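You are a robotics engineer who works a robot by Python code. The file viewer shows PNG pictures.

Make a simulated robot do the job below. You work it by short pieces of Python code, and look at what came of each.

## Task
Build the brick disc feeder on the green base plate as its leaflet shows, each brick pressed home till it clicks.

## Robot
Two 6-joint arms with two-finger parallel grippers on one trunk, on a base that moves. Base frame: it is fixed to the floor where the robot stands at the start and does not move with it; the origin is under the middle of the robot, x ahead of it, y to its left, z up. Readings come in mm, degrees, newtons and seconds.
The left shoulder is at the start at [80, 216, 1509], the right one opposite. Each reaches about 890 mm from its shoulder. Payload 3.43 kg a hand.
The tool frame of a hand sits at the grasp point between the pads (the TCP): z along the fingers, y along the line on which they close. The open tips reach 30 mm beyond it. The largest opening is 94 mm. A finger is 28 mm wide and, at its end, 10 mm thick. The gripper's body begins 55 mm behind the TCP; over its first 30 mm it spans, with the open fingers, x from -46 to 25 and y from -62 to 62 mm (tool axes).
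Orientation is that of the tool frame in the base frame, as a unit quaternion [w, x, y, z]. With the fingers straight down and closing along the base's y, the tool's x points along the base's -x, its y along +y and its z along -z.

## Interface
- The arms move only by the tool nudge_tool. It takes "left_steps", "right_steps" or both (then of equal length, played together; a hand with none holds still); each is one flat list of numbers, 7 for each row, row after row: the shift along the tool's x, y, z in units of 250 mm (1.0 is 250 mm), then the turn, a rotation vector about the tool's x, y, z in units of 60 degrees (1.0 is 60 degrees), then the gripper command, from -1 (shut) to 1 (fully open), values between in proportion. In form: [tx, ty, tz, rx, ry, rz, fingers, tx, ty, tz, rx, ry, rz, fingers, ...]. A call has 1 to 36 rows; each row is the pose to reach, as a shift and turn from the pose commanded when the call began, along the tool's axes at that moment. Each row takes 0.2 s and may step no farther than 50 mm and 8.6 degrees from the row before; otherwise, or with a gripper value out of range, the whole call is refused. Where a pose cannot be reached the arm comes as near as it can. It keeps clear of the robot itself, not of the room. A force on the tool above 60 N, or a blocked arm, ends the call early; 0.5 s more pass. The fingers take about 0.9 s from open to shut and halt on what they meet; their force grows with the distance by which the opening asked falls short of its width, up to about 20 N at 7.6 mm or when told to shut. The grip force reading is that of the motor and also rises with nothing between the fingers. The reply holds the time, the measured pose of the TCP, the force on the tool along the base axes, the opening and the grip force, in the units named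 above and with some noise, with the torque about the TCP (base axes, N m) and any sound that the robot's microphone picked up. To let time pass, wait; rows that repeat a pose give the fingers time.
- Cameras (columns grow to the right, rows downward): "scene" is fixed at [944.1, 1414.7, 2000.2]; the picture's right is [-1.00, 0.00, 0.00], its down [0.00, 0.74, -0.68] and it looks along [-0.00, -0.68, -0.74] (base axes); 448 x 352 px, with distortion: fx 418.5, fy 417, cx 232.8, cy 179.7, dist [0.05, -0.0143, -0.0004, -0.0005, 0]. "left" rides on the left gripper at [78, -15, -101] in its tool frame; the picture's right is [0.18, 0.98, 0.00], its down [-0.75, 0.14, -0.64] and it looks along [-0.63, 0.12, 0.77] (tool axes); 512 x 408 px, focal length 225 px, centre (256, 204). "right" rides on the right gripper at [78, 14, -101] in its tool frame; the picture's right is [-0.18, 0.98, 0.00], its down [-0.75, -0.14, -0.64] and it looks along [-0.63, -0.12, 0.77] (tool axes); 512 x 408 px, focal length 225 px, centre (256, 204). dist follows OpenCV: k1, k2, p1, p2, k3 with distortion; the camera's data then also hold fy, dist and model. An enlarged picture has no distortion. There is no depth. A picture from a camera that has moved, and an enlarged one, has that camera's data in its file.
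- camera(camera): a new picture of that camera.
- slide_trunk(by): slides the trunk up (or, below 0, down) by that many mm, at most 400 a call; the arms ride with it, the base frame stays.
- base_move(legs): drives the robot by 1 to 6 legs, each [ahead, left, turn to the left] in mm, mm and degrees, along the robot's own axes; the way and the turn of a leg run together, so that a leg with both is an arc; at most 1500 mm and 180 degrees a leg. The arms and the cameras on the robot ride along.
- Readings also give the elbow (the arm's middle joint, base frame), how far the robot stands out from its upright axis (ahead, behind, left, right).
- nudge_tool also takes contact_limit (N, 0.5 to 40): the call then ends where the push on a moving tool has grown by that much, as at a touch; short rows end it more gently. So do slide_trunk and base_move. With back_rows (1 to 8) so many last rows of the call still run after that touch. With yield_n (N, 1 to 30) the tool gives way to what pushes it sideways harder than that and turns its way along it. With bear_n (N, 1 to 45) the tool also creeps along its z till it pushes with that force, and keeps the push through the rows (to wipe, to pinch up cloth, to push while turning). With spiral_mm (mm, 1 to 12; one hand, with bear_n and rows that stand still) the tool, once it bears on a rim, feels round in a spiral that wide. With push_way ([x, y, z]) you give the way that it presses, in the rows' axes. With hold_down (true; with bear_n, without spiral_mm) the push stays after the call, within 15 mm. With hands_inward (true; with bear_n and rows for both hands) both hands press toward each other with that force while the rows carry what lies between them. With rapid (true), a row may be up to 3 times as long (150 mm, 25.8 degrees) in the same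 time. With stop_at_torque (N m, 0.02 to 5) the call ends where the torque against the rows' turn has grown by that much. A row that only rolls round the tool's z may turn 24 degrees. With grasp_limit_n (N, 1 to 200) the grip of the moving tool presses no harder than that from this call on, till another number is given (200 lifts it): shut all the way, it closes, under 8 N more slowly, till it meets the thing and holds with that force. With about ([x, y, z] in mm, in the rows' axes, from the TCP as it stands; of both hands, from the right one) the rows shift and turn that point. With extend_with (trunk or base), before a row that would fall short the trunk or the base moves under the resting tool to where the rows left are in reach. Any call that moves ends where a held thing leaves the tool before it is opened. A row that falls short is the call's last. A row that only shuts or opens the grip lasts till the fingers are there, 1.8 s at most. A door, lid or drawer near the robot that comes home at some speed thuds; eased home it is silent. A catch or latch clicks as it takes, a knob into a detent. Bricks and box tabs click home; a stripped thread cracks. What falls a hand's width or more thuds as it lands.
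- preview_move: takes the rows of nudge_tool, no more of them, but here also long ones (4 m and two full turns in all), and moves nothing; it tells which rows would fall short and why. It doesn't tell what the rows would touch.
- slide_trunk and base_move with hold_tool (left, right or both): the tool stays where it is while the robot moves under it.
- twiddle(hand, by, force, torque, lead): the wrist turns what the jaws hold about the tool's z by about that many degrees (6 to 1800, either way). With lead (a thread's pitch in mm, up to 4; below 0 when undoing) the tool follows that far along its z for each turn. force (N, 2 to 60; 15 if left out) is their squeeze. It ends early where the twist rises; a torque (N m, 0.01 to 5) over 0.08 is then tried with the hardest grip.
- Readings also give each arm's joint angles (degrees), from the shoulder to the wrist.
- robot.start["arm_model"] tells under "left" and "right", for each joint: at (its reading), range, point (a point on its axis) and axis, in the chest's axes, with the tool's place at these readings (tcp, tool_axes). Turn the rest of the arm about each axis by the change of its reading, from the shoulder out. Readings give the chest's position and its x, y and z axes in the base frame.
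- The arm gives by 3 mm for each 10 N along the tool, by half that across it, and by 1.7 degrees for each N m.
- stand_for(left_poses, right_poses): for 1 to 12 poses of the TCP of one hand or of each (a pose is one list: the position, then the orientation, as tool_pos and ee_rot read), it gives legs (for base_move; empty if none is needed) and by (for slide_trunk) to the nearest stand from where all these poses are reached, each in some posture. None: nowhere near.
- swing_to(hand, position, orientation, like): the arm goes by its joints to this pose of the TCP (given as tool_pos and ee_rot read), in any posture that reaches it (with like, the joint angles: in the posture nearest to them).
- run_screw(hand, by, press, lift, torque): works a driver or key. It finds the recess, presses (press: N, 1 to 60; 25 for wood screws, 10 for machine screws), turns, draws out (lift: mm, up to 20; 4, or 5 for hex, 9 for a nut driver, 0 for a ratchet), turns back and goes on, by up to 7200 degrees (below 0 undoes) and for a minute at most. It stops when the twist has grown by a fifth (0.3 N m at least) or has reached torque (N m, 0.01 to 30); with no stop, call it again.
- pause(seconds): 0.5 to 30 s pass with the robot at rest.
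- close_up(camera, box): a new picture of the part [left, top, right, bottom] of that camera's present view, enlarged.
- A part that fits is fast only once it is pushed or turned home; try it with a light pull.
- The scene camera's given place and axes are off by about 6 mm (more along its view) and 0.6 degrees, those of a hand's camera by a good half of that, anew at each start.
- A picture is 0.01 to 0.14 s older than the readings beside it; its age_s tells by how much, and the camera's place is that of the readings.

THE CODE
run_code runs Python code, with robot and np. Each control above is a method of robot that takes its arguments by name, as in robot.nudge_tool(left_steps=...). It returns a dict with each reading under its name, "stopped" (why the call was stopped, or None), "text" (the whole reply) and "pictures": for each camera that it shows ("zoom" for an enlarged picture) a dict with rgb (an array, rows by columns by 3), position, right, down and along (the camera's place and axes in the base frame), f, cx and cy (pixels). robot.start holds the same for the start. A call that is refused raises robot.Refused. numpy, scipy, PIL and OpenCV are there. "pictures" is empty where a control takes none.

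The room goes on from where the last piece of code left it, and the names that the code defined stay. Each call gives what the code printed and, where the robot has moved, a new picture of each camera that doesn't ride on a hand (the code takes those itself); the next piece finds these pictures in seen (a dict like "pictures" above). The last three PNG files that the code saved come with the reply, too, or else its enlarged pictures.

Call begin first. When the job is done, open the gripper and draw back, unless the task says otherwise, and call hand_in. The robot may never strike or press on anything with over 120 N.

Request:
begin()

```text
The code runs in /workdir/runs/start0.
time_s: 0.0
left_tool_pos: [558.3, 243.1, 1087.5]
left_ee_rot: [0.002, 0.0, 1.0, 0.0]
left_force: [-0.2, -0.9, 0.5]
left_wrist_torque: [0.01, 0.0, -0.04]
left_finger_gap: 93.9
left_grasp_force: 0.0
left_joint angles: [3.3, 23.0, 0.0, 92.3, 0.0, -115.2, -3.3]
left_elbow: [256.5, 226.1, 1191.8]
right_tool_pos: [565.0, -197.1, 1011.8]
right_ee_rot: [0.001, 0.001, 1.0, 0.001]
right_force: [0.7, -0.2, 0.0]
right_wrist_torque: [0.0, 0.03, 0.02]
right_finger_gap: 93.8
right_grasp_force: 0.0
right_joint angles: [-2.2, 21.4, 0.0, 81.0, 0.0, -102.4, 2.2]
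right_elbow: [244.8, -211.3, 1184.5]
trunk travel left (down, up): [-840.0, 0.0]
robot x, y, heading: [1.2, 3.0, -0.1]
stands out: [611.0, 346.0, 323.0, 351.0]
chest position: [0.4, -0.5, 1508.6]
chest axes: [[1.0, 0.0, -0.0003], [0.0, 1.0, 0.0], [0.0003, 0.0, 1.0]]
at 0 s; pictures: scene
```

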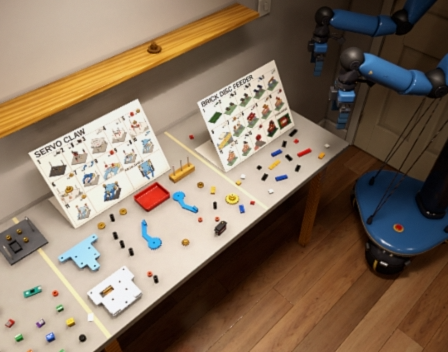

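```python
from PIL import Image
print(robot.start.keys())
print(robot.start['arm_model'])
def save(p,name,scale=1):
    im=Image.fromarray(p['rgb'])
    if scale!=1: im=im.resize((int(im.width*scale),int(im.height*scale)),Image.LANCZOS)
    im.save(name)
r=robot.close_up(camera='scene',box=[185,50,345,210])
print(r['text'])
save(r['pictures']['zoom'],'a.png')
r=robot.camera(camera='left'); save(r['pictures']['left'],'l.png',2); print({k:v for k,v in r['pictures']['left'].items() if k!='rgb'})
r=robot.camera(camera='right'); save(r['pictures']['right'],'r.png',2)
```

```text
dict_keys(['stopped', 'text', 'time_s', 'left_tool_pos', 'left_ee_rot', 'left_force', 'left_wrist_torque', 'left_finger_gap', 'left_grasp_force', 'left_joint angles', 'left_elbow', 'right_tool_pos', 'right_ee_rot', 'right_force', 'right_wrist_torque', 'right_finger_gap', 'right_grasp_force', 'right_joint angles', 'right_elbow', 'trunk travel left (down, up)', 'robot x, y, heading', 'stands out', 'chest position', 'chest axes', 'pictures', 'arm_model'])
{'left': {'at': [3.27, 23.01, 0.0, 92.33, 0.0, -115.17, -3.27], 'range': [[-107.0, 107.0], [-66.0, 124.0], [0.0, 0.0], [2.0, 147.0], [-164.0, 164.0], [-115.0, 115.0], [-172.0, 172.0]], 'point': [[79.6, 215.6, 102.1], [79.6, 215.6, 0.2], [122.1, 218.0, -99.8], [255.2, 225.6, -318.8], [362.7, 231.8, -308.8], [557.5, 242.9, -216.3], [557.7, 242.9, -286.3]], 'axis': [[-0.0003, 0.0, 1.0], [0.057, -0.9984, 0.0], [0.0, 0.0, 0.0], [0.057, -0.9984, 0.0], [-0.9022, -0.0515, -0.4282], [0.057, -0.9984, 0.0], [-0.0033, -0.0002, 1.0]], 'slides': [False, False, False, False, False, False, False], 'tcp': [558.2, 243.0, -421.3], 'tool_axes': [[-1.0, 0.0, -0.0033], [0.0, 1.0, 0.0002], [0.0033, 0.0002, -1.0]]}, 'right': {'at': [-2.16, 21.44, 0.0, 80.96, -0.01, -102.41, 2.16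], 'range': [[-107.0, 107.0], [-66.0, 124.0], [0.0, 0.0], [2.0, 147.0], [-164.0, 164.0], [-115.0, 115.0], [-172.0, 172.0]], 'point': [[79.6, -215.6, 102.1], [79.6, -215.6, 0.2], [119.4, -214.1, -101.0], [246.5, -209.3, -323.6], [353.6, -205.3, -337.8], [564.4, -197.3, -291.4], [564.4, -197.3, -361.4]], 'axis': [[0.0003, 0.0, -1.0], [0.0377, -0.9993, 0.0], [0.0, 0.0, 0.0], [0.0377, -0.9993, 0.0], [0.9759, 0.0369, 0.2151], [0.0377, -0.9993, 0.0001], [0.0003, -0.0001, -1.0]], 'slides': [False, False, False, False, False, False, False], 'tcp': [564.4, -197.4, -496.4], 'tool_axes': [[-1.0, 0.0, -0.0003], [0.0, 1.0, -0.0001], [0.0003, -0.0001, -1.0]]}}
2.20 times; it has an f, cx and cy of its own
{'position': array([ 479.3,  228.2, 1187.8]), 'right': array([-0.184 ,  0.9829, -0.0027]), 'down': array([0.7512, 0.1424, 0.6445]), 'along': array([ 0.6338,  0.1166, -0.7646]), 'f': 224.7, 'cx': 256.0, 'cy': 204.0, 'age_s': 0.029}
at 0 s; pictures: a.png, l.png, r.png
```

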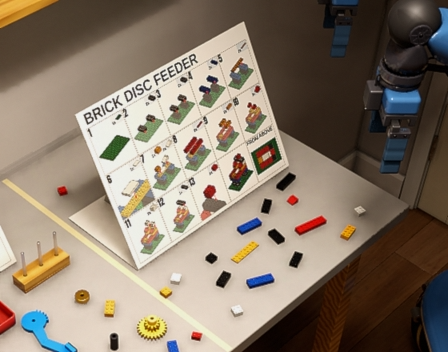

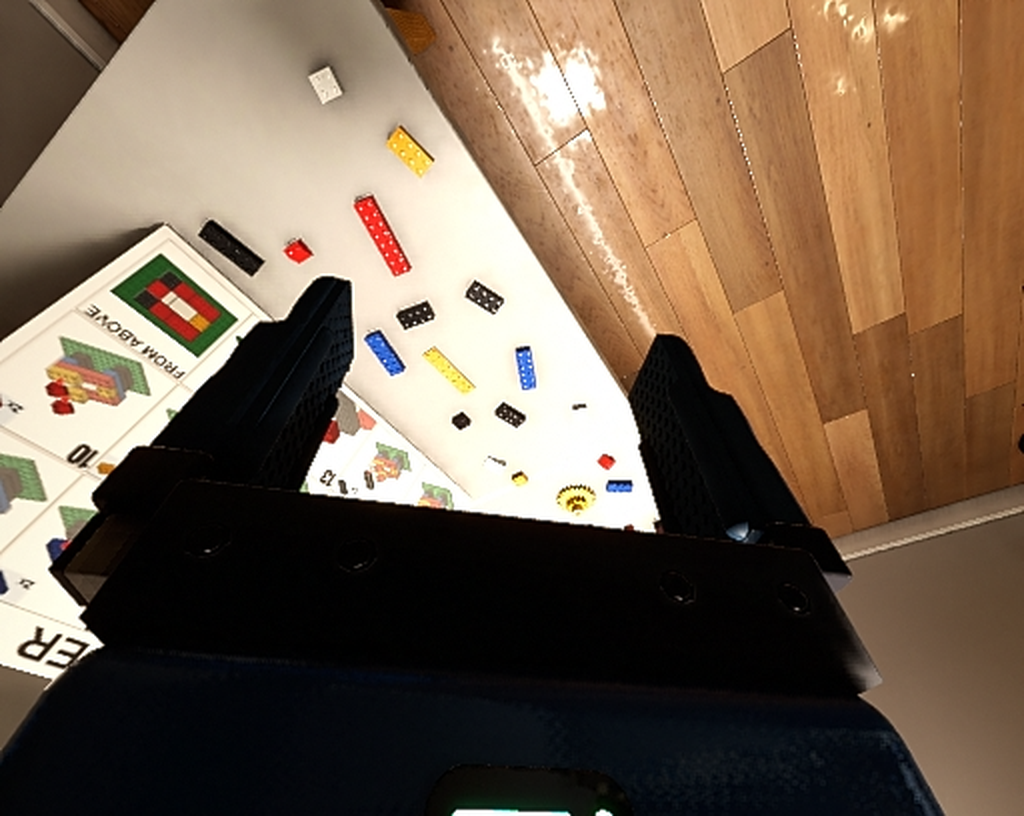

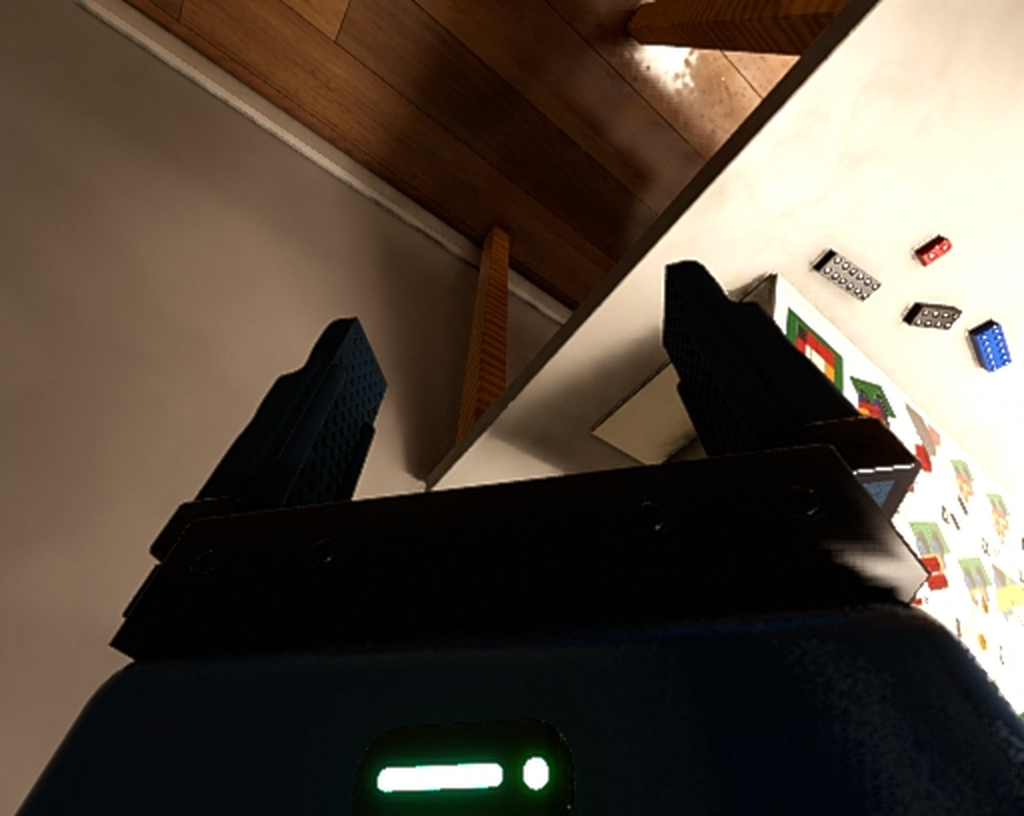

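```python
r=robot.close_up(camera='scene',box=[190,55,300,175]); save(r['pictures']['zoom'],'a.png',2)
r=robot.close_up(camera='scene',box=[0,180,200,352]); save(r['pictures']['zoom'],'b.png',2)
r=robot.camera(camera='scene'); save(r['pictures']['scene'],'c.png',3)
```

```text
at 0 s; pictures: a.png, b.png, c.png
```

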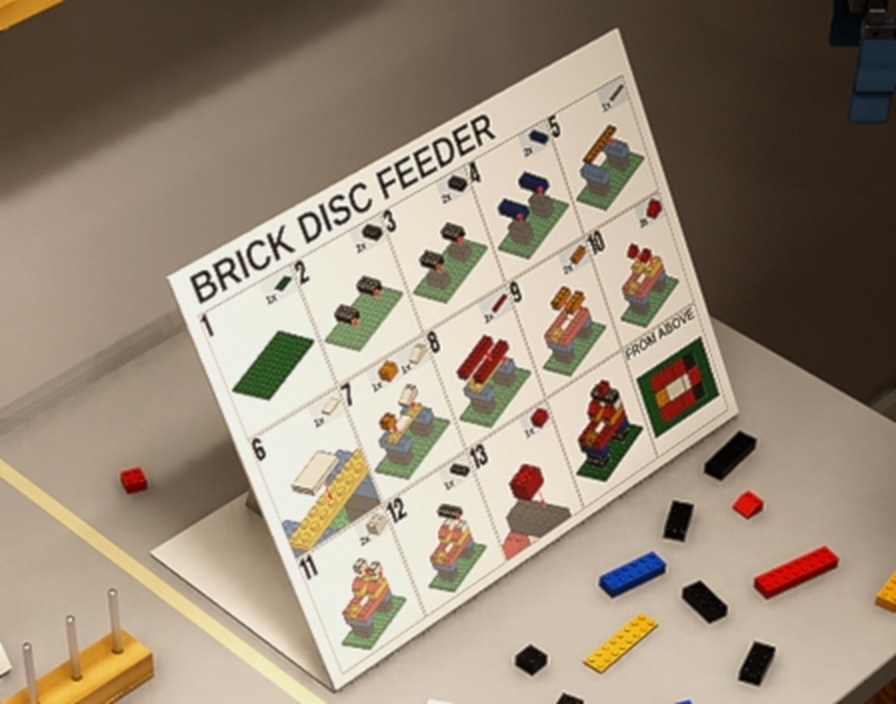

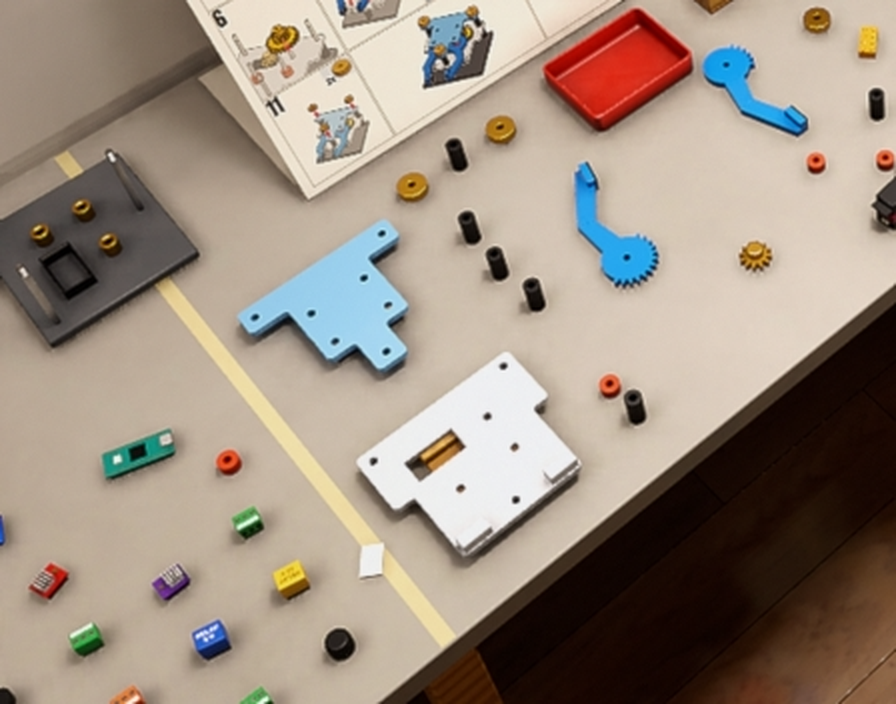

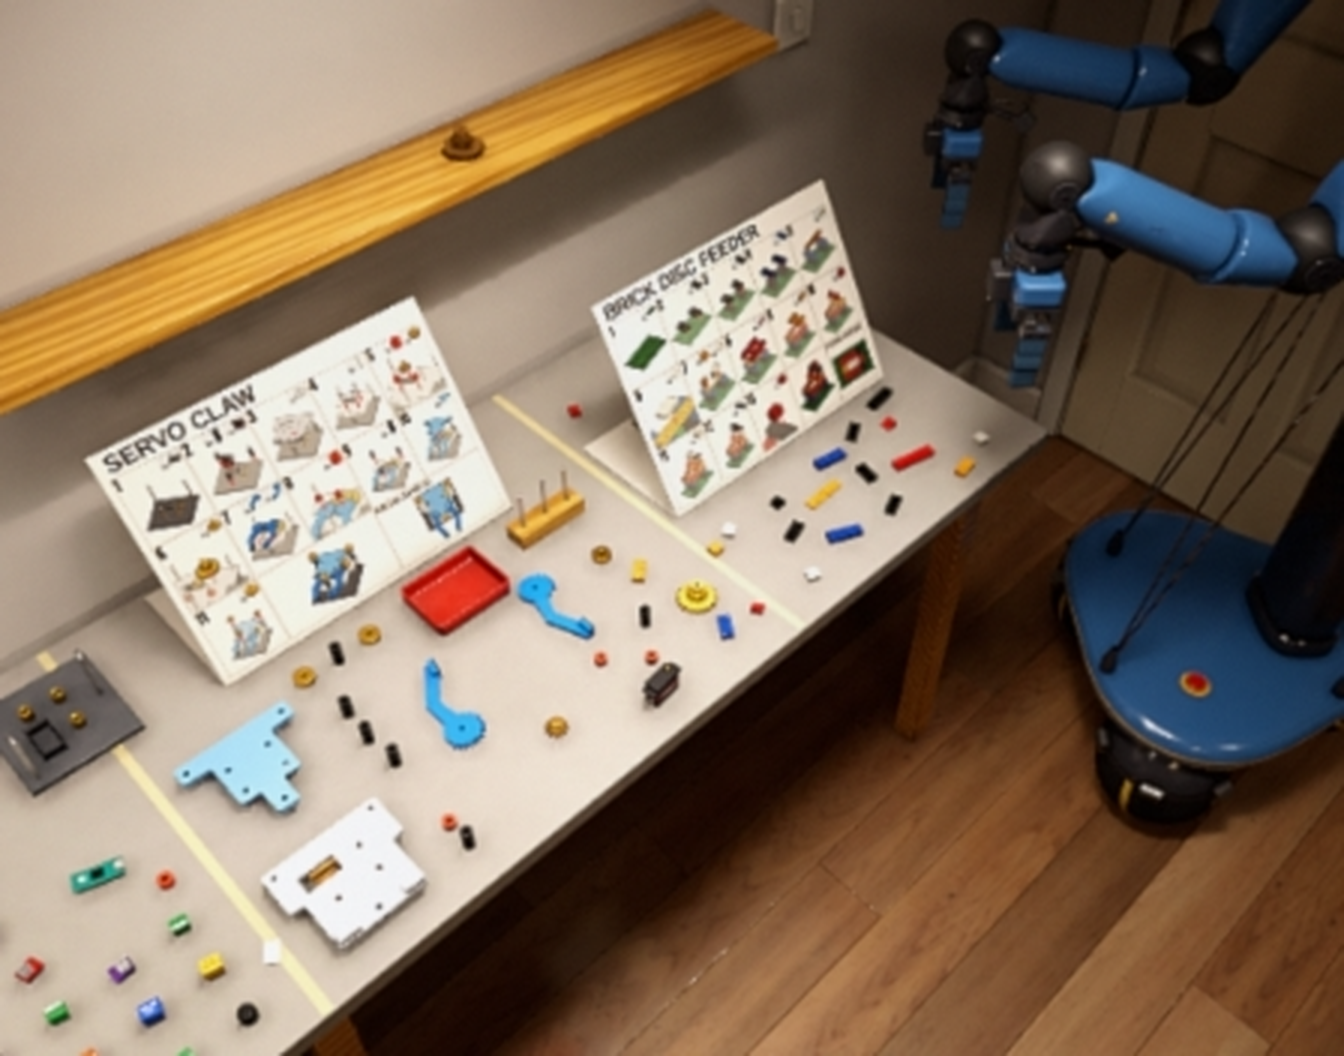

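```python
import cv2
from scipy.spatial.transform import Rotation as Rot
np.set_printoptions(precision=2,suppress=True,linewidth=160)
S=robot.camera(camera='scene')['pictures']['scene']
print({k:v for k,v in S.items() if k!='rgb'})
L0=robot.camera(camera='left')['pictures']['left']
R0=robot.camera(camera='right')['pictures']['right']
def ray(p,u,v):
    if 'dist' in p and p['dist'] is not None:
        K=np.array([[p['f'],0,p['cx']],[0,p.get('fy',p['f']),p['cy']],[0,0,1.]])
        x,y=cv2.undistortPoints(np.array([[[u,v]]],float),K,np.array(p['dist'],float))[0,0]
    else:
        x=(u-p['cx'])/p['f']; y=(v-p['cy'])/p['f']
    d=np.array(p['along'])+x*np.array(p['right'])+y*np.array(p['down'])
    return np.array(p['position'],float),d/np.linalg.norm(d)
def onz(p,u,v,z):
    o,d=ray(p,u,v); return o+d*(z-o[2])/d[2]
def tri(obs):
    A=np.zeros((3,3));b=np.zeros(3)
    rs=[ray(*o) for o in obs]
    for o,d in rs:
        M=np.eye(3)-np.outer(d,d);A+=M;b+=M@o
    X=np.linalg.solve(A,b)
    return X,[np.linalg.norm(np.cross(X-o,d)) for o,d in rs]
def proj(p,X):
    X=np.asarray(X,float)-np.array(p['position'])
    z=X@np.array(p['along'])
    return np.stack([p['cx']+p['f']*(X@np.array(p['right']))/z,p['cy']+p['f']*(X@np.array(p['down']))/z],-1)
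print(tri([(S,889/3,424/3),(L0,298/2,250/2),(R0,932/2,250/2)]))
print(tri([(S,829/3,459/3),(L0,384/2,353/2),(R0,990/2,346/2)]))
print(tri([(S,982/3,437/3),(L0,325/2,85/2)]))
for n,(u,v) in dict(corner=(1048,434),edge=(290,1045),far=(875,330),far2=(0,665),leafL=(678,514),leafR=(886,382),tape1=(497,398),tape2=(802,626),s1=(225,683),s2=(513,507)).items(): print(n,onz(S,u/3,v/3,760))
```

```text
{'position': array([ 944.1, 1414.7, 2000.2]), 'right': array([-1.,  0.,  0.]), 'down': array([ 0.  ,  0.74, -0.68]), 'along': array([-0.  , -0.68, -0.74]), 'f': 418.5, 'cx': 232.8, 'cy': 179.7, 'fy': 417.0, 'dist': array([ 0.05, -0.01, -0.  , -0.  ,  0.  ]), 'model': 'radial', 'age_s': 0.073}
(array([660.67,  79.56, 797.45]), [np.float64(9.187991000874772), np.float64(9.293965513061355), np.float64(8.136818744075224)])
(array([753.02, 154.42, 799.68]), [np.float64(7.8286110089807694), np.float64(9.341156001298014), np.float64(8.588794764485227)])
(array([536.03,  96.98, 780.23]), [np.float64(0.1180342507983084), np.float64(0.11803425079819387)])
corner [433.33  69.24 760.  ]
edge [1338.25  942.26  760.  ]
far [ 659.5  -174.68  760.  ]
far2 [1786.94  480.3   760.  ]
leafL [967.95 228.04 760.  ]
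leafR [655.16 -48.24 760.  ]
tape1 [1239.94  -13.25  760.  ]
tape2 [810.13 424.65 760.  ]
s1 [1511.35  509.49  760.  ]
s2 [1194.41  214.03  760.  ]
at 0 s; pictures: none, as the robot has not moved
```

```python
for n,(u,v) in dict(corner=(1048,434),edge=(290,1045),far=(875,330),far2=(0,665),leafL=(678,514),leafR=(886,382),tape1=(497,398),tape2=(802,626),s1=(225,683),s2=(513,507)).items(): print(n,onz(S,u/3,v/3,785))
C0=onz(S,1048/3,434/3,785); E=onz(S,290/3,1045/3,785)
U=(E-C0)/np.linalg.norm(E-C0); N=np.array([U[1],-U[0],0]); print(U,N,np.degrees(np.arctan2(N[1],N[0])))
def st(X): X=np.array(X,float); return np.array([(X-C0)@U,(X-C0)@N,X[2]])
def fromst(s,t,z): X=C0+s*U+t*N; X[2]=z; return X
for n,(u,v,z) in dict(door1=(1055,440,0),door2=(1260,535,0),leg=(908,738,0),far=(875,330,785),far2=(0,665,785),leafL=(678,514,785),leafR=(886,382,785),tape1=(497,398,785),tape2=(802,626,785),s1=(225,683,785),s2=(513,507,785),red=(574,410,790),wheel=(1150,825,0),plate=(272,952,785)).items(): print(n,st(onz(S,u/3,v/3,z)))
print(st([0,0,0]))
r=robot.close_up(camera='scene',box=[170,120,280,220]); save(r['pictures']['zoom'],'a.png',2)
r=robot.close_up(camera='scene',box=[250,110,350,200]); save(r['pictures']['zoom'],'b.png',2)
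r=robot.close_up(camera='scene',box=[0,0,280,140]); save(r['pictures']['zoom'],'c.png',2)
```

```text
corner [443.63  96.36 785.  ]
edge [1330.3   951.79  785.  ]
far [ 665.24 -142.64  785.  ]
far2 [1769.95  499.13  785.  ]
leafL [967.47 251.96 785.  ]
leafR [660.98 -18.75 785.  ]
tape1 [1233.97   15.53  785.  ]
tape2 [812.83 444.6  785.  ]
s1 [1499.92  527.74  785.  ]
s2 [1189.36  238.23  785.  ]
[0.72 0.69 0.  ] [ 0.69 -0.72  0.  ] -46.02772932067006
door1 [-818.43  365.05    0.  ]
door2 [-880.31 -116.03    0.  ]
leg [67.29 75.73  0.  ]
far [ -6.45 325.87 785.  ]
far2 [1234.17  631.01  785.  ]
leafL [485.03 251.73 785.  ]
leafR [ 76.51 233.76 785.  ]
tape1 [512.67 606.91 785.  ]
tape2 [507.5    5.72 785.  ]
s1 [1059.7   422.94  785.  ]
s2 [635.19 415.67 785.  ]
red [452.36 504.02 790.  ]
wheel [ -98.47 -338.42    0.  ]
plate [1195.81   92.91  785.  ]
[-386.17 -238.66    0.  ]
at 0 s; pictures: a.png, b.png, c.png
```

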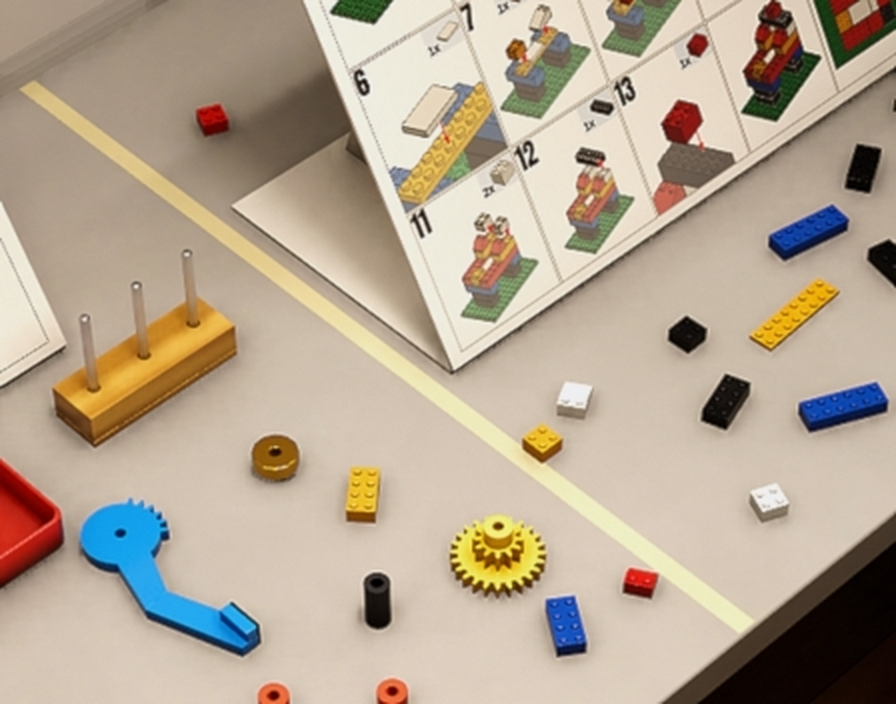

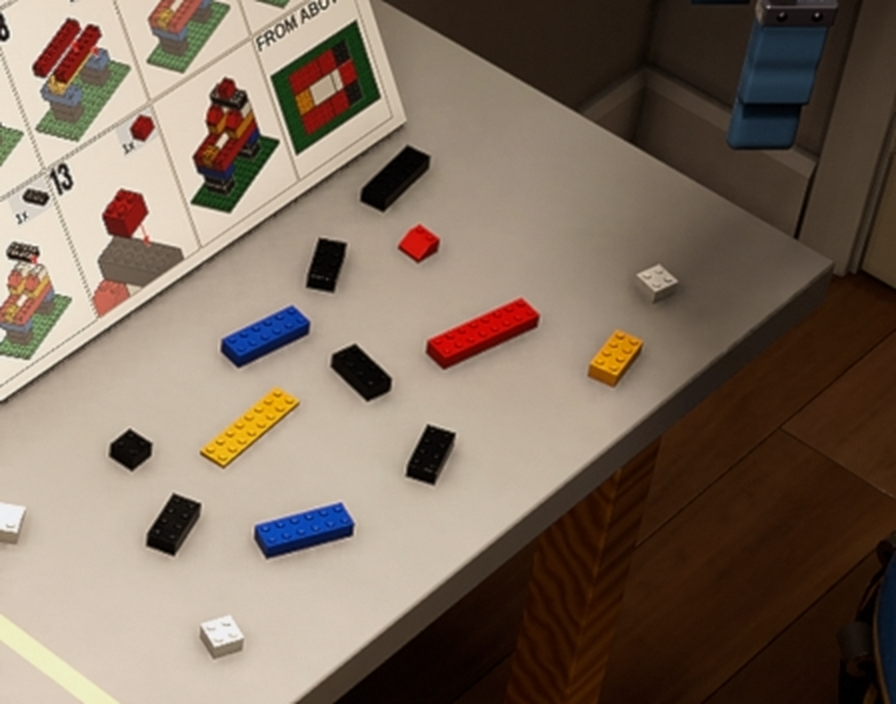

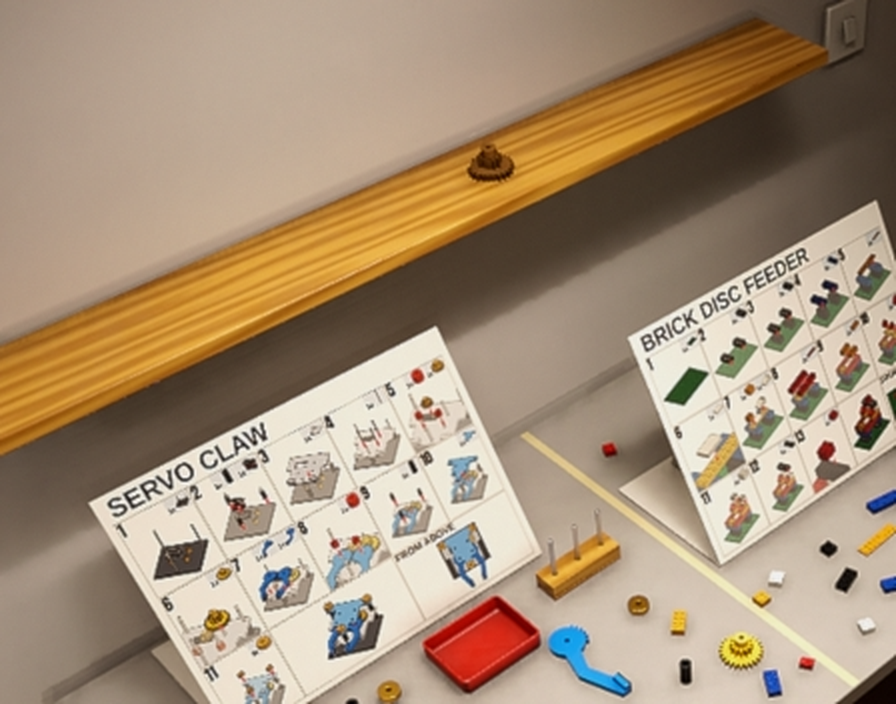

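```python
import time
LAST={}
def upd(r):
    LAST.update({k:v for k,v in r.items() if k not in('pictures',)}); return r
upd(robot.start)
GR={'left':1.0,'right':1.0}
def q2R(q): return Rot.from_quat([q[1],q[2],q[3],q[0]]).as_matrix()
def R2q(R): q=Rot.from_matrix(R).as_quat(); return [float(q[3]),float(q[0]),float(q[1]),float(q[2])]
def pose(h): return np.array(LAST[h+'_tool_pos'],float),q2R(LAST[h+'_ee_rot'])
def Rdown(yaw,tilt=0,roll=0):
    # yaw: heading (deg) of tool -x ; tilt>0: fingers swing forward (toward tool -x)
    R0=np.array([[-1,0,0],[0,1,0],[0,0,-1.]])
    return Rot.from_euler('z',yaw,degrees=True).as_matrix()@R0@Rot.from_euler('y',-tilt,degrees=True).as_matrix()@Rot.from_euler('x',roll,degrees=True).as_matrix()
def rows_to(h,pos,R=None,g=None,step=40,astep=7,n=None,hold=0):
    p0,R0=pose(h)
    if R is None: R=R0
    if g is None: g=GR[h]
    d=R0.T@(np.array(pos,float)-p0); rv=np.degrees(Rot.from_matrix(R0.T@R).as_rotvec())
    if n is None: n=int(max(1,np.ceil(np.linalg.norm(d)/step),np.ceil(np.linalg.norm(rv)/astep)))
    rows=[list(d*(i/n)/250)+list(rv*(i/n)/60)+[g] for i in range(1,n+1)]
    rows+= [rows[-1]]*hold
    return rows
def flat(rows): return [float(x) for r in rows for x in r]
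def nud(h,rows,**kw):
    r=upd(robot.nudge_tool(**{h+'_steps':flat(rows)},**kw)); GR[h]=rows[-1][6]
    if r['stopped']: print('STOPPED:',r['stopped'])
    return r
def move(h,pos,R=None,g=None,step=40,astep=7,hold=0,**kw):
    rows=rows_to(h,pos,R,g,step,astep,hold=hold)
    if len(rows)>36: raise Exception('too long')
    r=nud(h,rows,**kw)
    e=np.linalg.norm(pose(h)[0]-pos)
    if e>3 and not r['stopped']: print('short by',round(e,1),r['text'][-300:])
    return r
def prev(h,pos,R=None):
    r=robot.preview_move(**{h+'_steps':flat(rows_to(h,pos,R))}); return r['text']
def drive_to(X,hd,**kw):
    x,y,h=LAST['robot x, y, heading']; a=np.radians(h); d=np.array(X[:2])-[x,y]
    r=upd(robot.base_move(legs=[[float(d[0]*np.cos(a)+d[1]*np.sin(a)),float(-d[0]*np.sin(a)+d[1]*np.cos(a)),0]],**kw))
    if r['stopped']: print('STOPPED',r['stopped']); return r
    if hd is not None and abs(hd-LAST['robot x, y, heading'][2])>1:
        r=upd(robot.base_move(legs=[[0,0,float(hd-LAST['robot x, y, heading'][2])]],**kw))
        if r['stopped']: print('STOPPED',r['stopped'])
    return r
HD=-46.0
r=move('right',np.array([540,-197,1090.])); print(r['text'])
r=drive_to(fromst(-200,-520,0),HD); print(r['text'])
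```

```text
short by 11.2 rees)
right joints allow a turn about the tool's z of: [170.0, -170.0]
trunk travel left (down, up): [-840.0, 0.0]
robot x, y, heading: [1.2, 3.0, -0.1]
stands out: [604.0, 346.0, 323.0, 351.0]
chest position: [0.6, -0.6, 1508.6]
chest axes: [[1.0, 0.0, -0.0004], [0.0, 1.0, 0.0], [0.0004, 0.0, 1.0]]
time_s: 1.1
left_tool_pos: [558.2, 242.9, 1087.4]
left_ee_rot: [0.001, 0.0, 1.0, 0.0]
left_force: [-0.1, -0.7, 0.3]
left_wrist_torque: [0.02, 0.01, -0.02]
left_finger_gap: 93.9
left_grasp_force: 0.0
left_joint angles: [3.3, 23.0, 0.0, 92.4, 0.0, -115.2, -3.3]
left_elbow: [253.1, 225.3, 1189.7]
right_tool_pos: [544.3, -196.7, 1079.7]
right_ee_rot: [0.002, 0.001, 1.0, 0.0]
right_force: [-0.5, 0.0, -0.6]
right_wrist_torque: [-0.03, 0.03, 0.0]
right_finger_gap: 93.8
right_grasp_force: 0.0
right_joint angles: [-2.3, 20.3, 0.0, 95.1, 0.0, -115.2, 2.3]
right_elbow: [240.6, -209.3, 1184.1]
right hand out of reach, approached as far as the arm can: row 3 (row 3: joint 5 at its end (1 is at the shoulder); short by 11.0 mm and 0.0 degrees)
right joints allow a turn about the tool's z of: [170.0, -170.0]
trunk travel left (down, up): [-840.0, 0.0]
robot x, y, heading: [1.2, 3.0, -0.1]
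stands out: [604.0, 346.0, 323.0, 351.0]
chest position: [0.6, -0.6, 1508.6]
chest axes: [[1.0, 0.0, -0.0004], [0.0, 1.0, 0.0], [0.0004, 0.0, 1.0]]
time_s: 6.5
left_tool_pos: [499.8, 103.0, 1086.4]
left_ee_rot: [0.001, 0.39, 0.921, 0.0]
left_force: [-0.4, 0.1, -0.6]
left_wrist_torque: [-0.01, 0.02, 0.0]
left_finger_gap: 93.9
left_grasp_force: 0.0
left_joint angles: [3.3, 23.0, 0.0, 92.4, 0.0, -115.2, -3.3]
left_elbow: [276.8, 307.3, 1189.5]
right_tool_pos: [173.2, -191.4, 1079.3]
right_ee_rot: [0.001, 0.39, 0.921, -0.001]
right_force: [0.2, 0.2, -0.3]
right_wrist_torque: [0.03, -0.04, -0.06]
right_finger_gap: 93.8
right_grasp_force: 0.1
right_joint angles: [-2.4, 20.3, 0.0, 95.1, 0.0, -115.3, 2.4]
right_elbow: [-46.2, 13.4, 1182.1]
trunk travel left (down, up): [-840.0, 0.0]
robot x, y, heading: [-63.4, 334.3, -46.1]
stands out: [604.0, 375.0, 327.0, 370.0]
chest position: [-62.1, 334.8, 1508.5]
chest axes: [[0.6954, -0.7187, -0.0003], [0.7187, 0.6954, -0.0006], [0.0006, 0.0002, 1.0]]
at 7 s; pictures: scene
```

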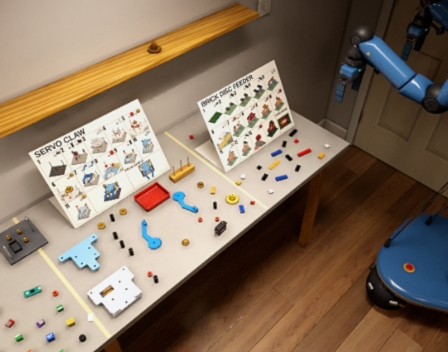

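```python
r=drive_to(fromst(120,-540,0),HD); print(st(list(LAST['robot x, y, heading'][:2])+[0]), st(pose('left')[0]),st(pose('right')[0]))
print(prev('left',fromst(290,60,1010),Rdown(HD,35)))
```

```text
[ 117.26 -544.16    0.  ] [ 351.54   17.98 1087.1 ] [ -86.58    2.57 1078.9 ]
every row is in reach
at 9 s; pictures: scene
```

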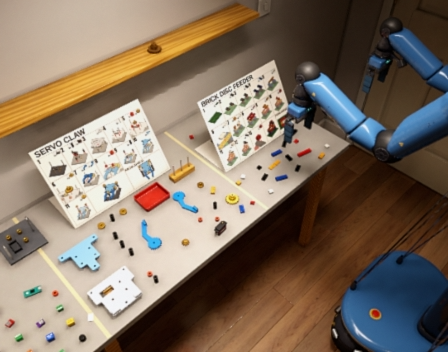

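```python
r=move('left',fromst(290,80,1030),Rdown(HD,45))
def cam(h): return robot.camera(camera=h)['pictures'][h]
def zoom(h,box): return robot.close_up(camera=h,box=[float(b) for b in box])['pictures']['zoom']
def saver(p,name,scale=2):
    im=Image.fromarray(p['rgb'][::-1,::-1]); im=im.resize((int(im.width*scale),int(im.height*scale)),Image.LANCZOS); im.save(name)
p=cam('left'); save(p,'a.png',2)
```

```text
at 11 s; pictures: scene, a.png
```

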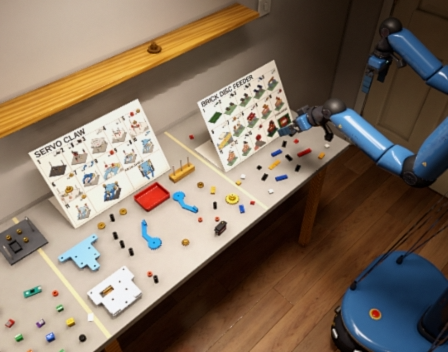

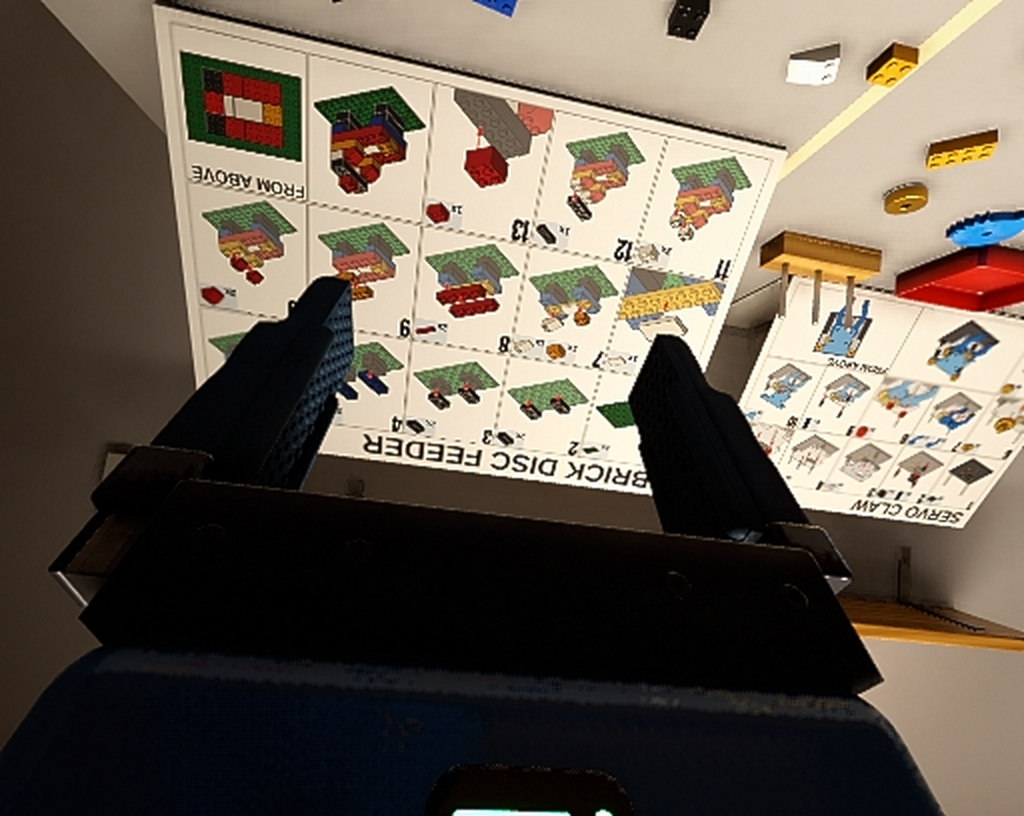

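```python
BR=tri([(S,886/3,382/3),(p,153/2,5/2)]); BL=tri([(S,678/3,514/3),(p,788/2,149/2)]); print(st(BR[0]),BR[1],st(BL[0]),BL[1])
r=move('left',fromst(290,130,1085),Rdown(HD,55))
p=cam('left'); save(p,'a.png',2); print(st(p['position']))
```

```text
[ 64.2  237.34 792.04] [np.float64(13.80077405398579), np.float64(13.800774053985883)] [492.48 243.81 796.68] [np.float64(0.2329349216112351), np.float64(0.23293492161131749)]
[ 274.64    1.18 1077.3 ]
at 13 s; pictures: scene, a.png
```

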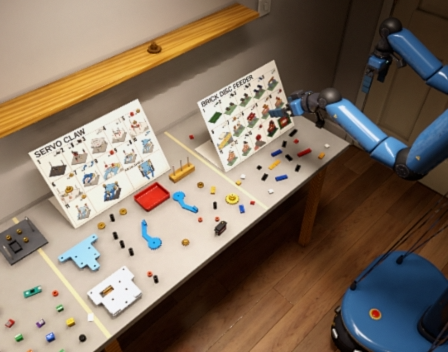

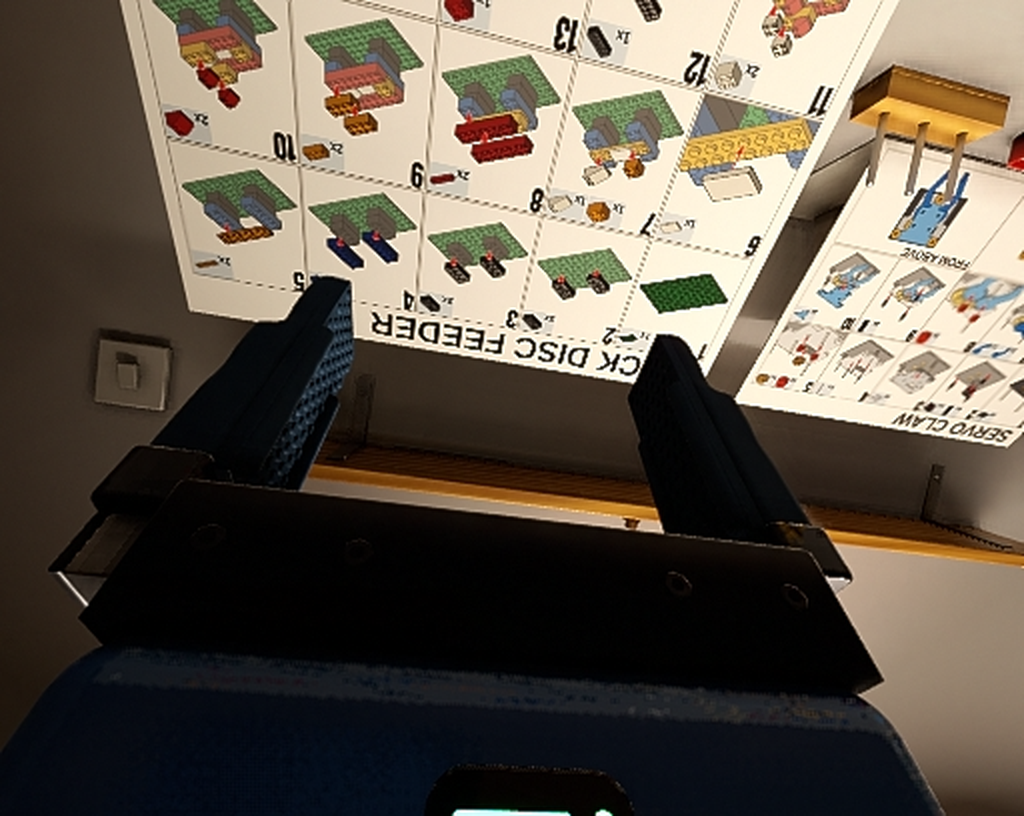

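```python
TR=tri([(S,822/3,180/3),(p,190/2,310/2)]); print(st(TR[0]),TR[1])
LO=fromst(492,243,796)   # bottom-left
LX=-U.copy(); LY=TR[0]-fromst(72,243,796); LY-=LX*(LY@LX); LH=np.linalg.norm(LY); LY/=LH; print(LH,LY@N,LY[2])
def rect(h,O,ax,ay,w,hh,res,p0=None,margin=1):
    # O = top-left corner, ax = rightwards, ay = downwards ; returns rectified image, res px/mm
    if p0 is None: p0=cam(h)
    cs=np.array([O,O+w*ax,O+w*ax+hh*ay,O+hh*ay]); uv=proj(p0,cs)
    H_,W_=p0['rgb'].shape[:2]
    box=[max(0,uv[:,0].min()-margin),max(0,uv[:,1].min()-margin),min(W_,uv[:,0].max()+margin),min(H_,uv[:,1].max()+margin)]
    z=zoom(h,box)
    uv=proj(z,cs)
    Hm=cv2.getPerspectiveTransform(np.float32([[0,0],[w*res,0],[w*res,hh*res],[0,hh*res]]),np.float32(uv))
    return cv2.warpPerspective(z['rgb'],Hm,(int(w*res),int(hh*res)),flags=cv2.INTER_CUBIC|cv2.WARP_INVERSE_MAP),z
im,z=rect('left',LO+LY*LH,LX,-LY,420,LH,2.5); Image.fromarray(im).save('a.png'); print({k:v for k,v in z.items() if k!='rgb'},z['rgb'].shape)
```

```text
[  71.71  381.02 1062.61] [np.float64(10.67628774424274), np.float64(10.676287744242996)]
300.2172746138013 0.45971781678436313 0.8880650476913382
{'position': array([ 642.1,  286.2, 1077.3]), 'right': array([ 0.63,  0.76, -0.16]), 'down': array([0.04, 0.17, 0.98]), 'along': array([ 0.78, -0.63,  0.08]), 'f': 270.5, 'cx': 255.9, 'cy': 245.5, 'age_s': 0.019} (408, 512, 3)
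at 13 s; pictures: a.png
```

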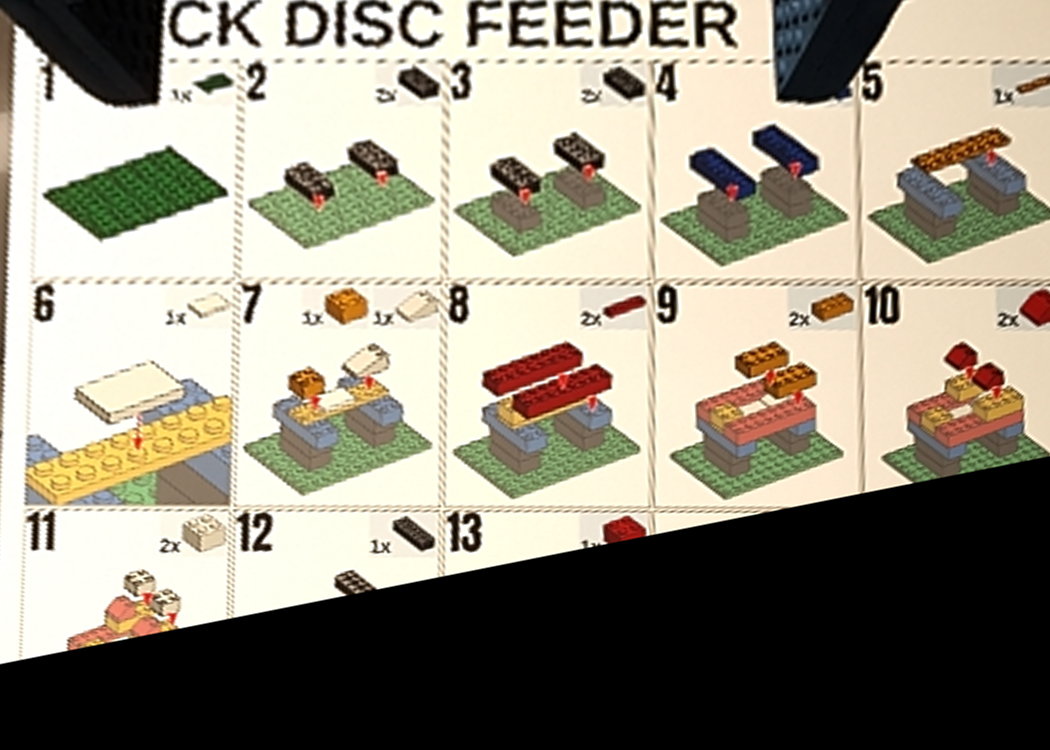

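```python
LN=np.cross(LX,LY); print(LN@N,LN[2])
xb=[10,94,177,260,343,427]; yb=[22,112,203,296]
CAMOFF={'left':np.array([78,-15,-101.]),'right':np.array([78,14,-101.])}
CELL={}
def cell(k,dist=235):
    i,j=divmod(k-1,5)
    O=LO+LY*LH+LX*(xb[j]-3)-LY*(yb[i]-2); w=90;hh=96
    c=O+LX*w/2-LY*hh/2
    R=Rdown(HD,50 if i<2 else 42)
    d=R@np.array([-0.33,0.06,0.94]); d/=np.linalg.norm(d)
    cp=c-d*dist
    tcp=cp-R@CAMOFF['left']
    tip=tcp+R[:,2]*30
    assert (tip-LO)@LN>50, (tip-LO)@LN
    assert tcp[2]>880
    move('left',tcp,R)
    im,z=rect('left',O,LX,-LY,w,hh,10)
    CELL[k]=im; Image.fromarray(im).save(f'cell{k}.png')
for k in (1,2,3): cell(k)
```

```text
-0.8880650476913381 0.45971781678436313
short by 4.2  turn about the tool's z of: [160.0, -170.0]
trunk travel left (down, up): [-840.0, 0.0]
robot x, y, heading: [150.5, 569.6, -46.1]
stands out: [834.0, 379.0, 325.0, 380.0]
chest position: [149.4, 564.0, 1508.6]
chest axes: [[0.6919, -0.722, -0.0003], [0.722, 0.6919, 0.0001], [0.0001, -0.0003, 1.0]]
at 17 s; pictures: scene, cell1.png, cell2.png, cell3.png
```

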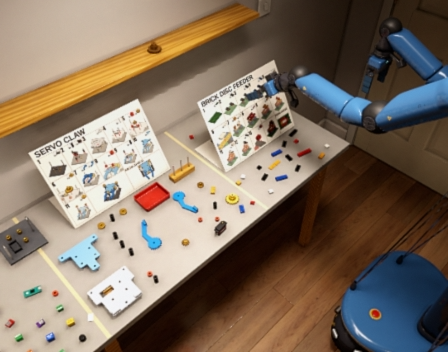

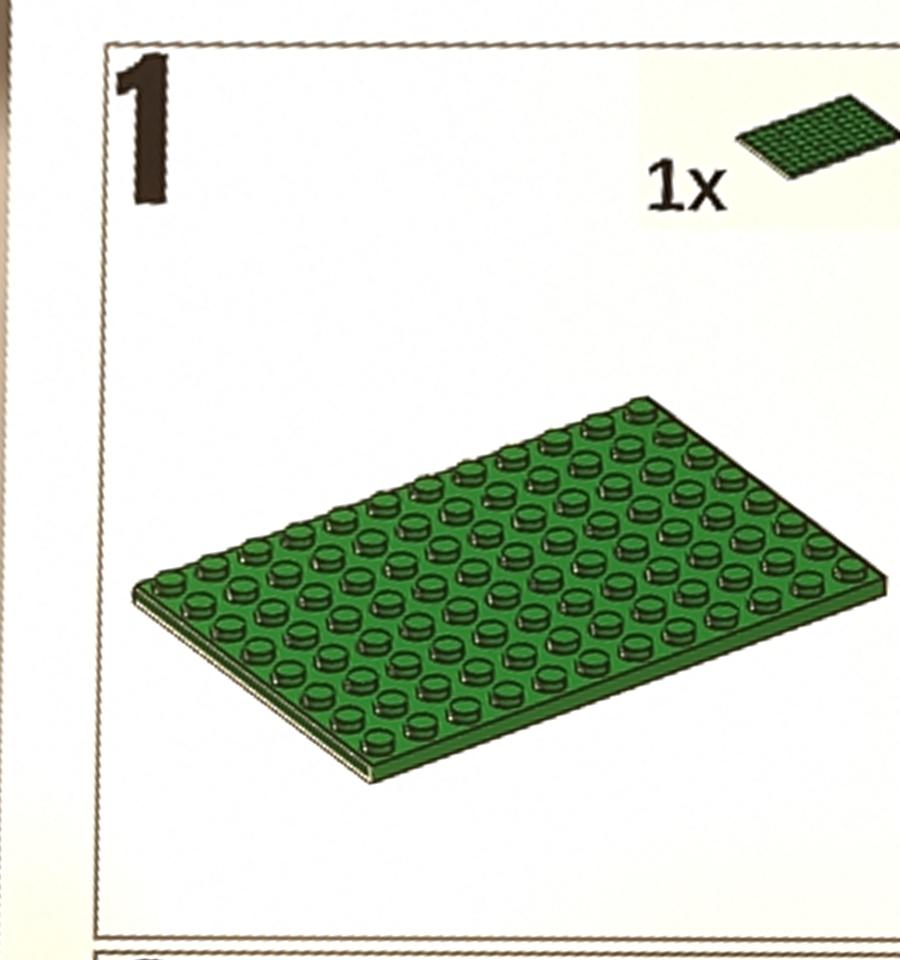

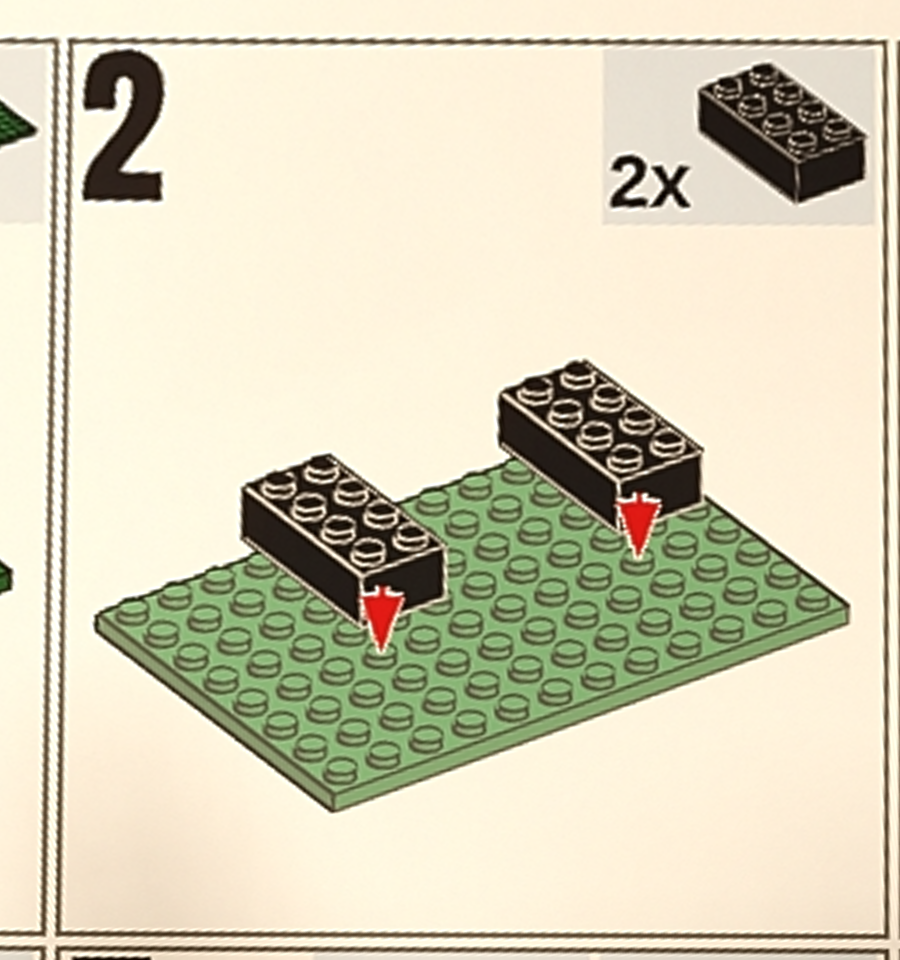

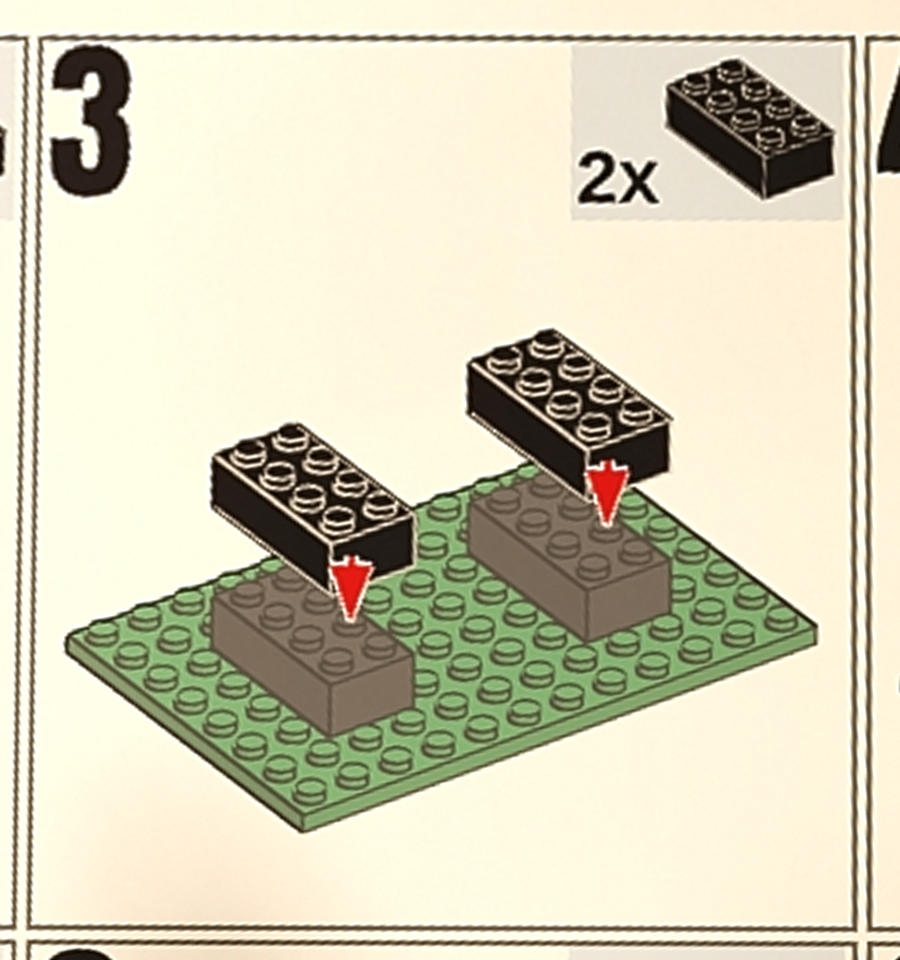

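```python
xb=[14,96,178,260,342,427]
for k in (4,5,6): cell(k)
```

```text
short by 5.6 w a turn about the tool's z of: [150.0, -190.0]
trunk travel left (down, up): [-840.0, 0.0]
robot x, y, heading: [150.6, 569.7, -46.1]
stands out: [788.0, 379.0, 389.0, 380.0]
chest position: [149.2, 564.1, 1508.6]
chest axes: [[0.692, -0.7219, -0.0002], [0.7219, 0.692, 0.0002], [0.0, -0.0003, 1.0]]
at 22 s; pictures: scene, cell4.png, cell5.png, cell6.png
```

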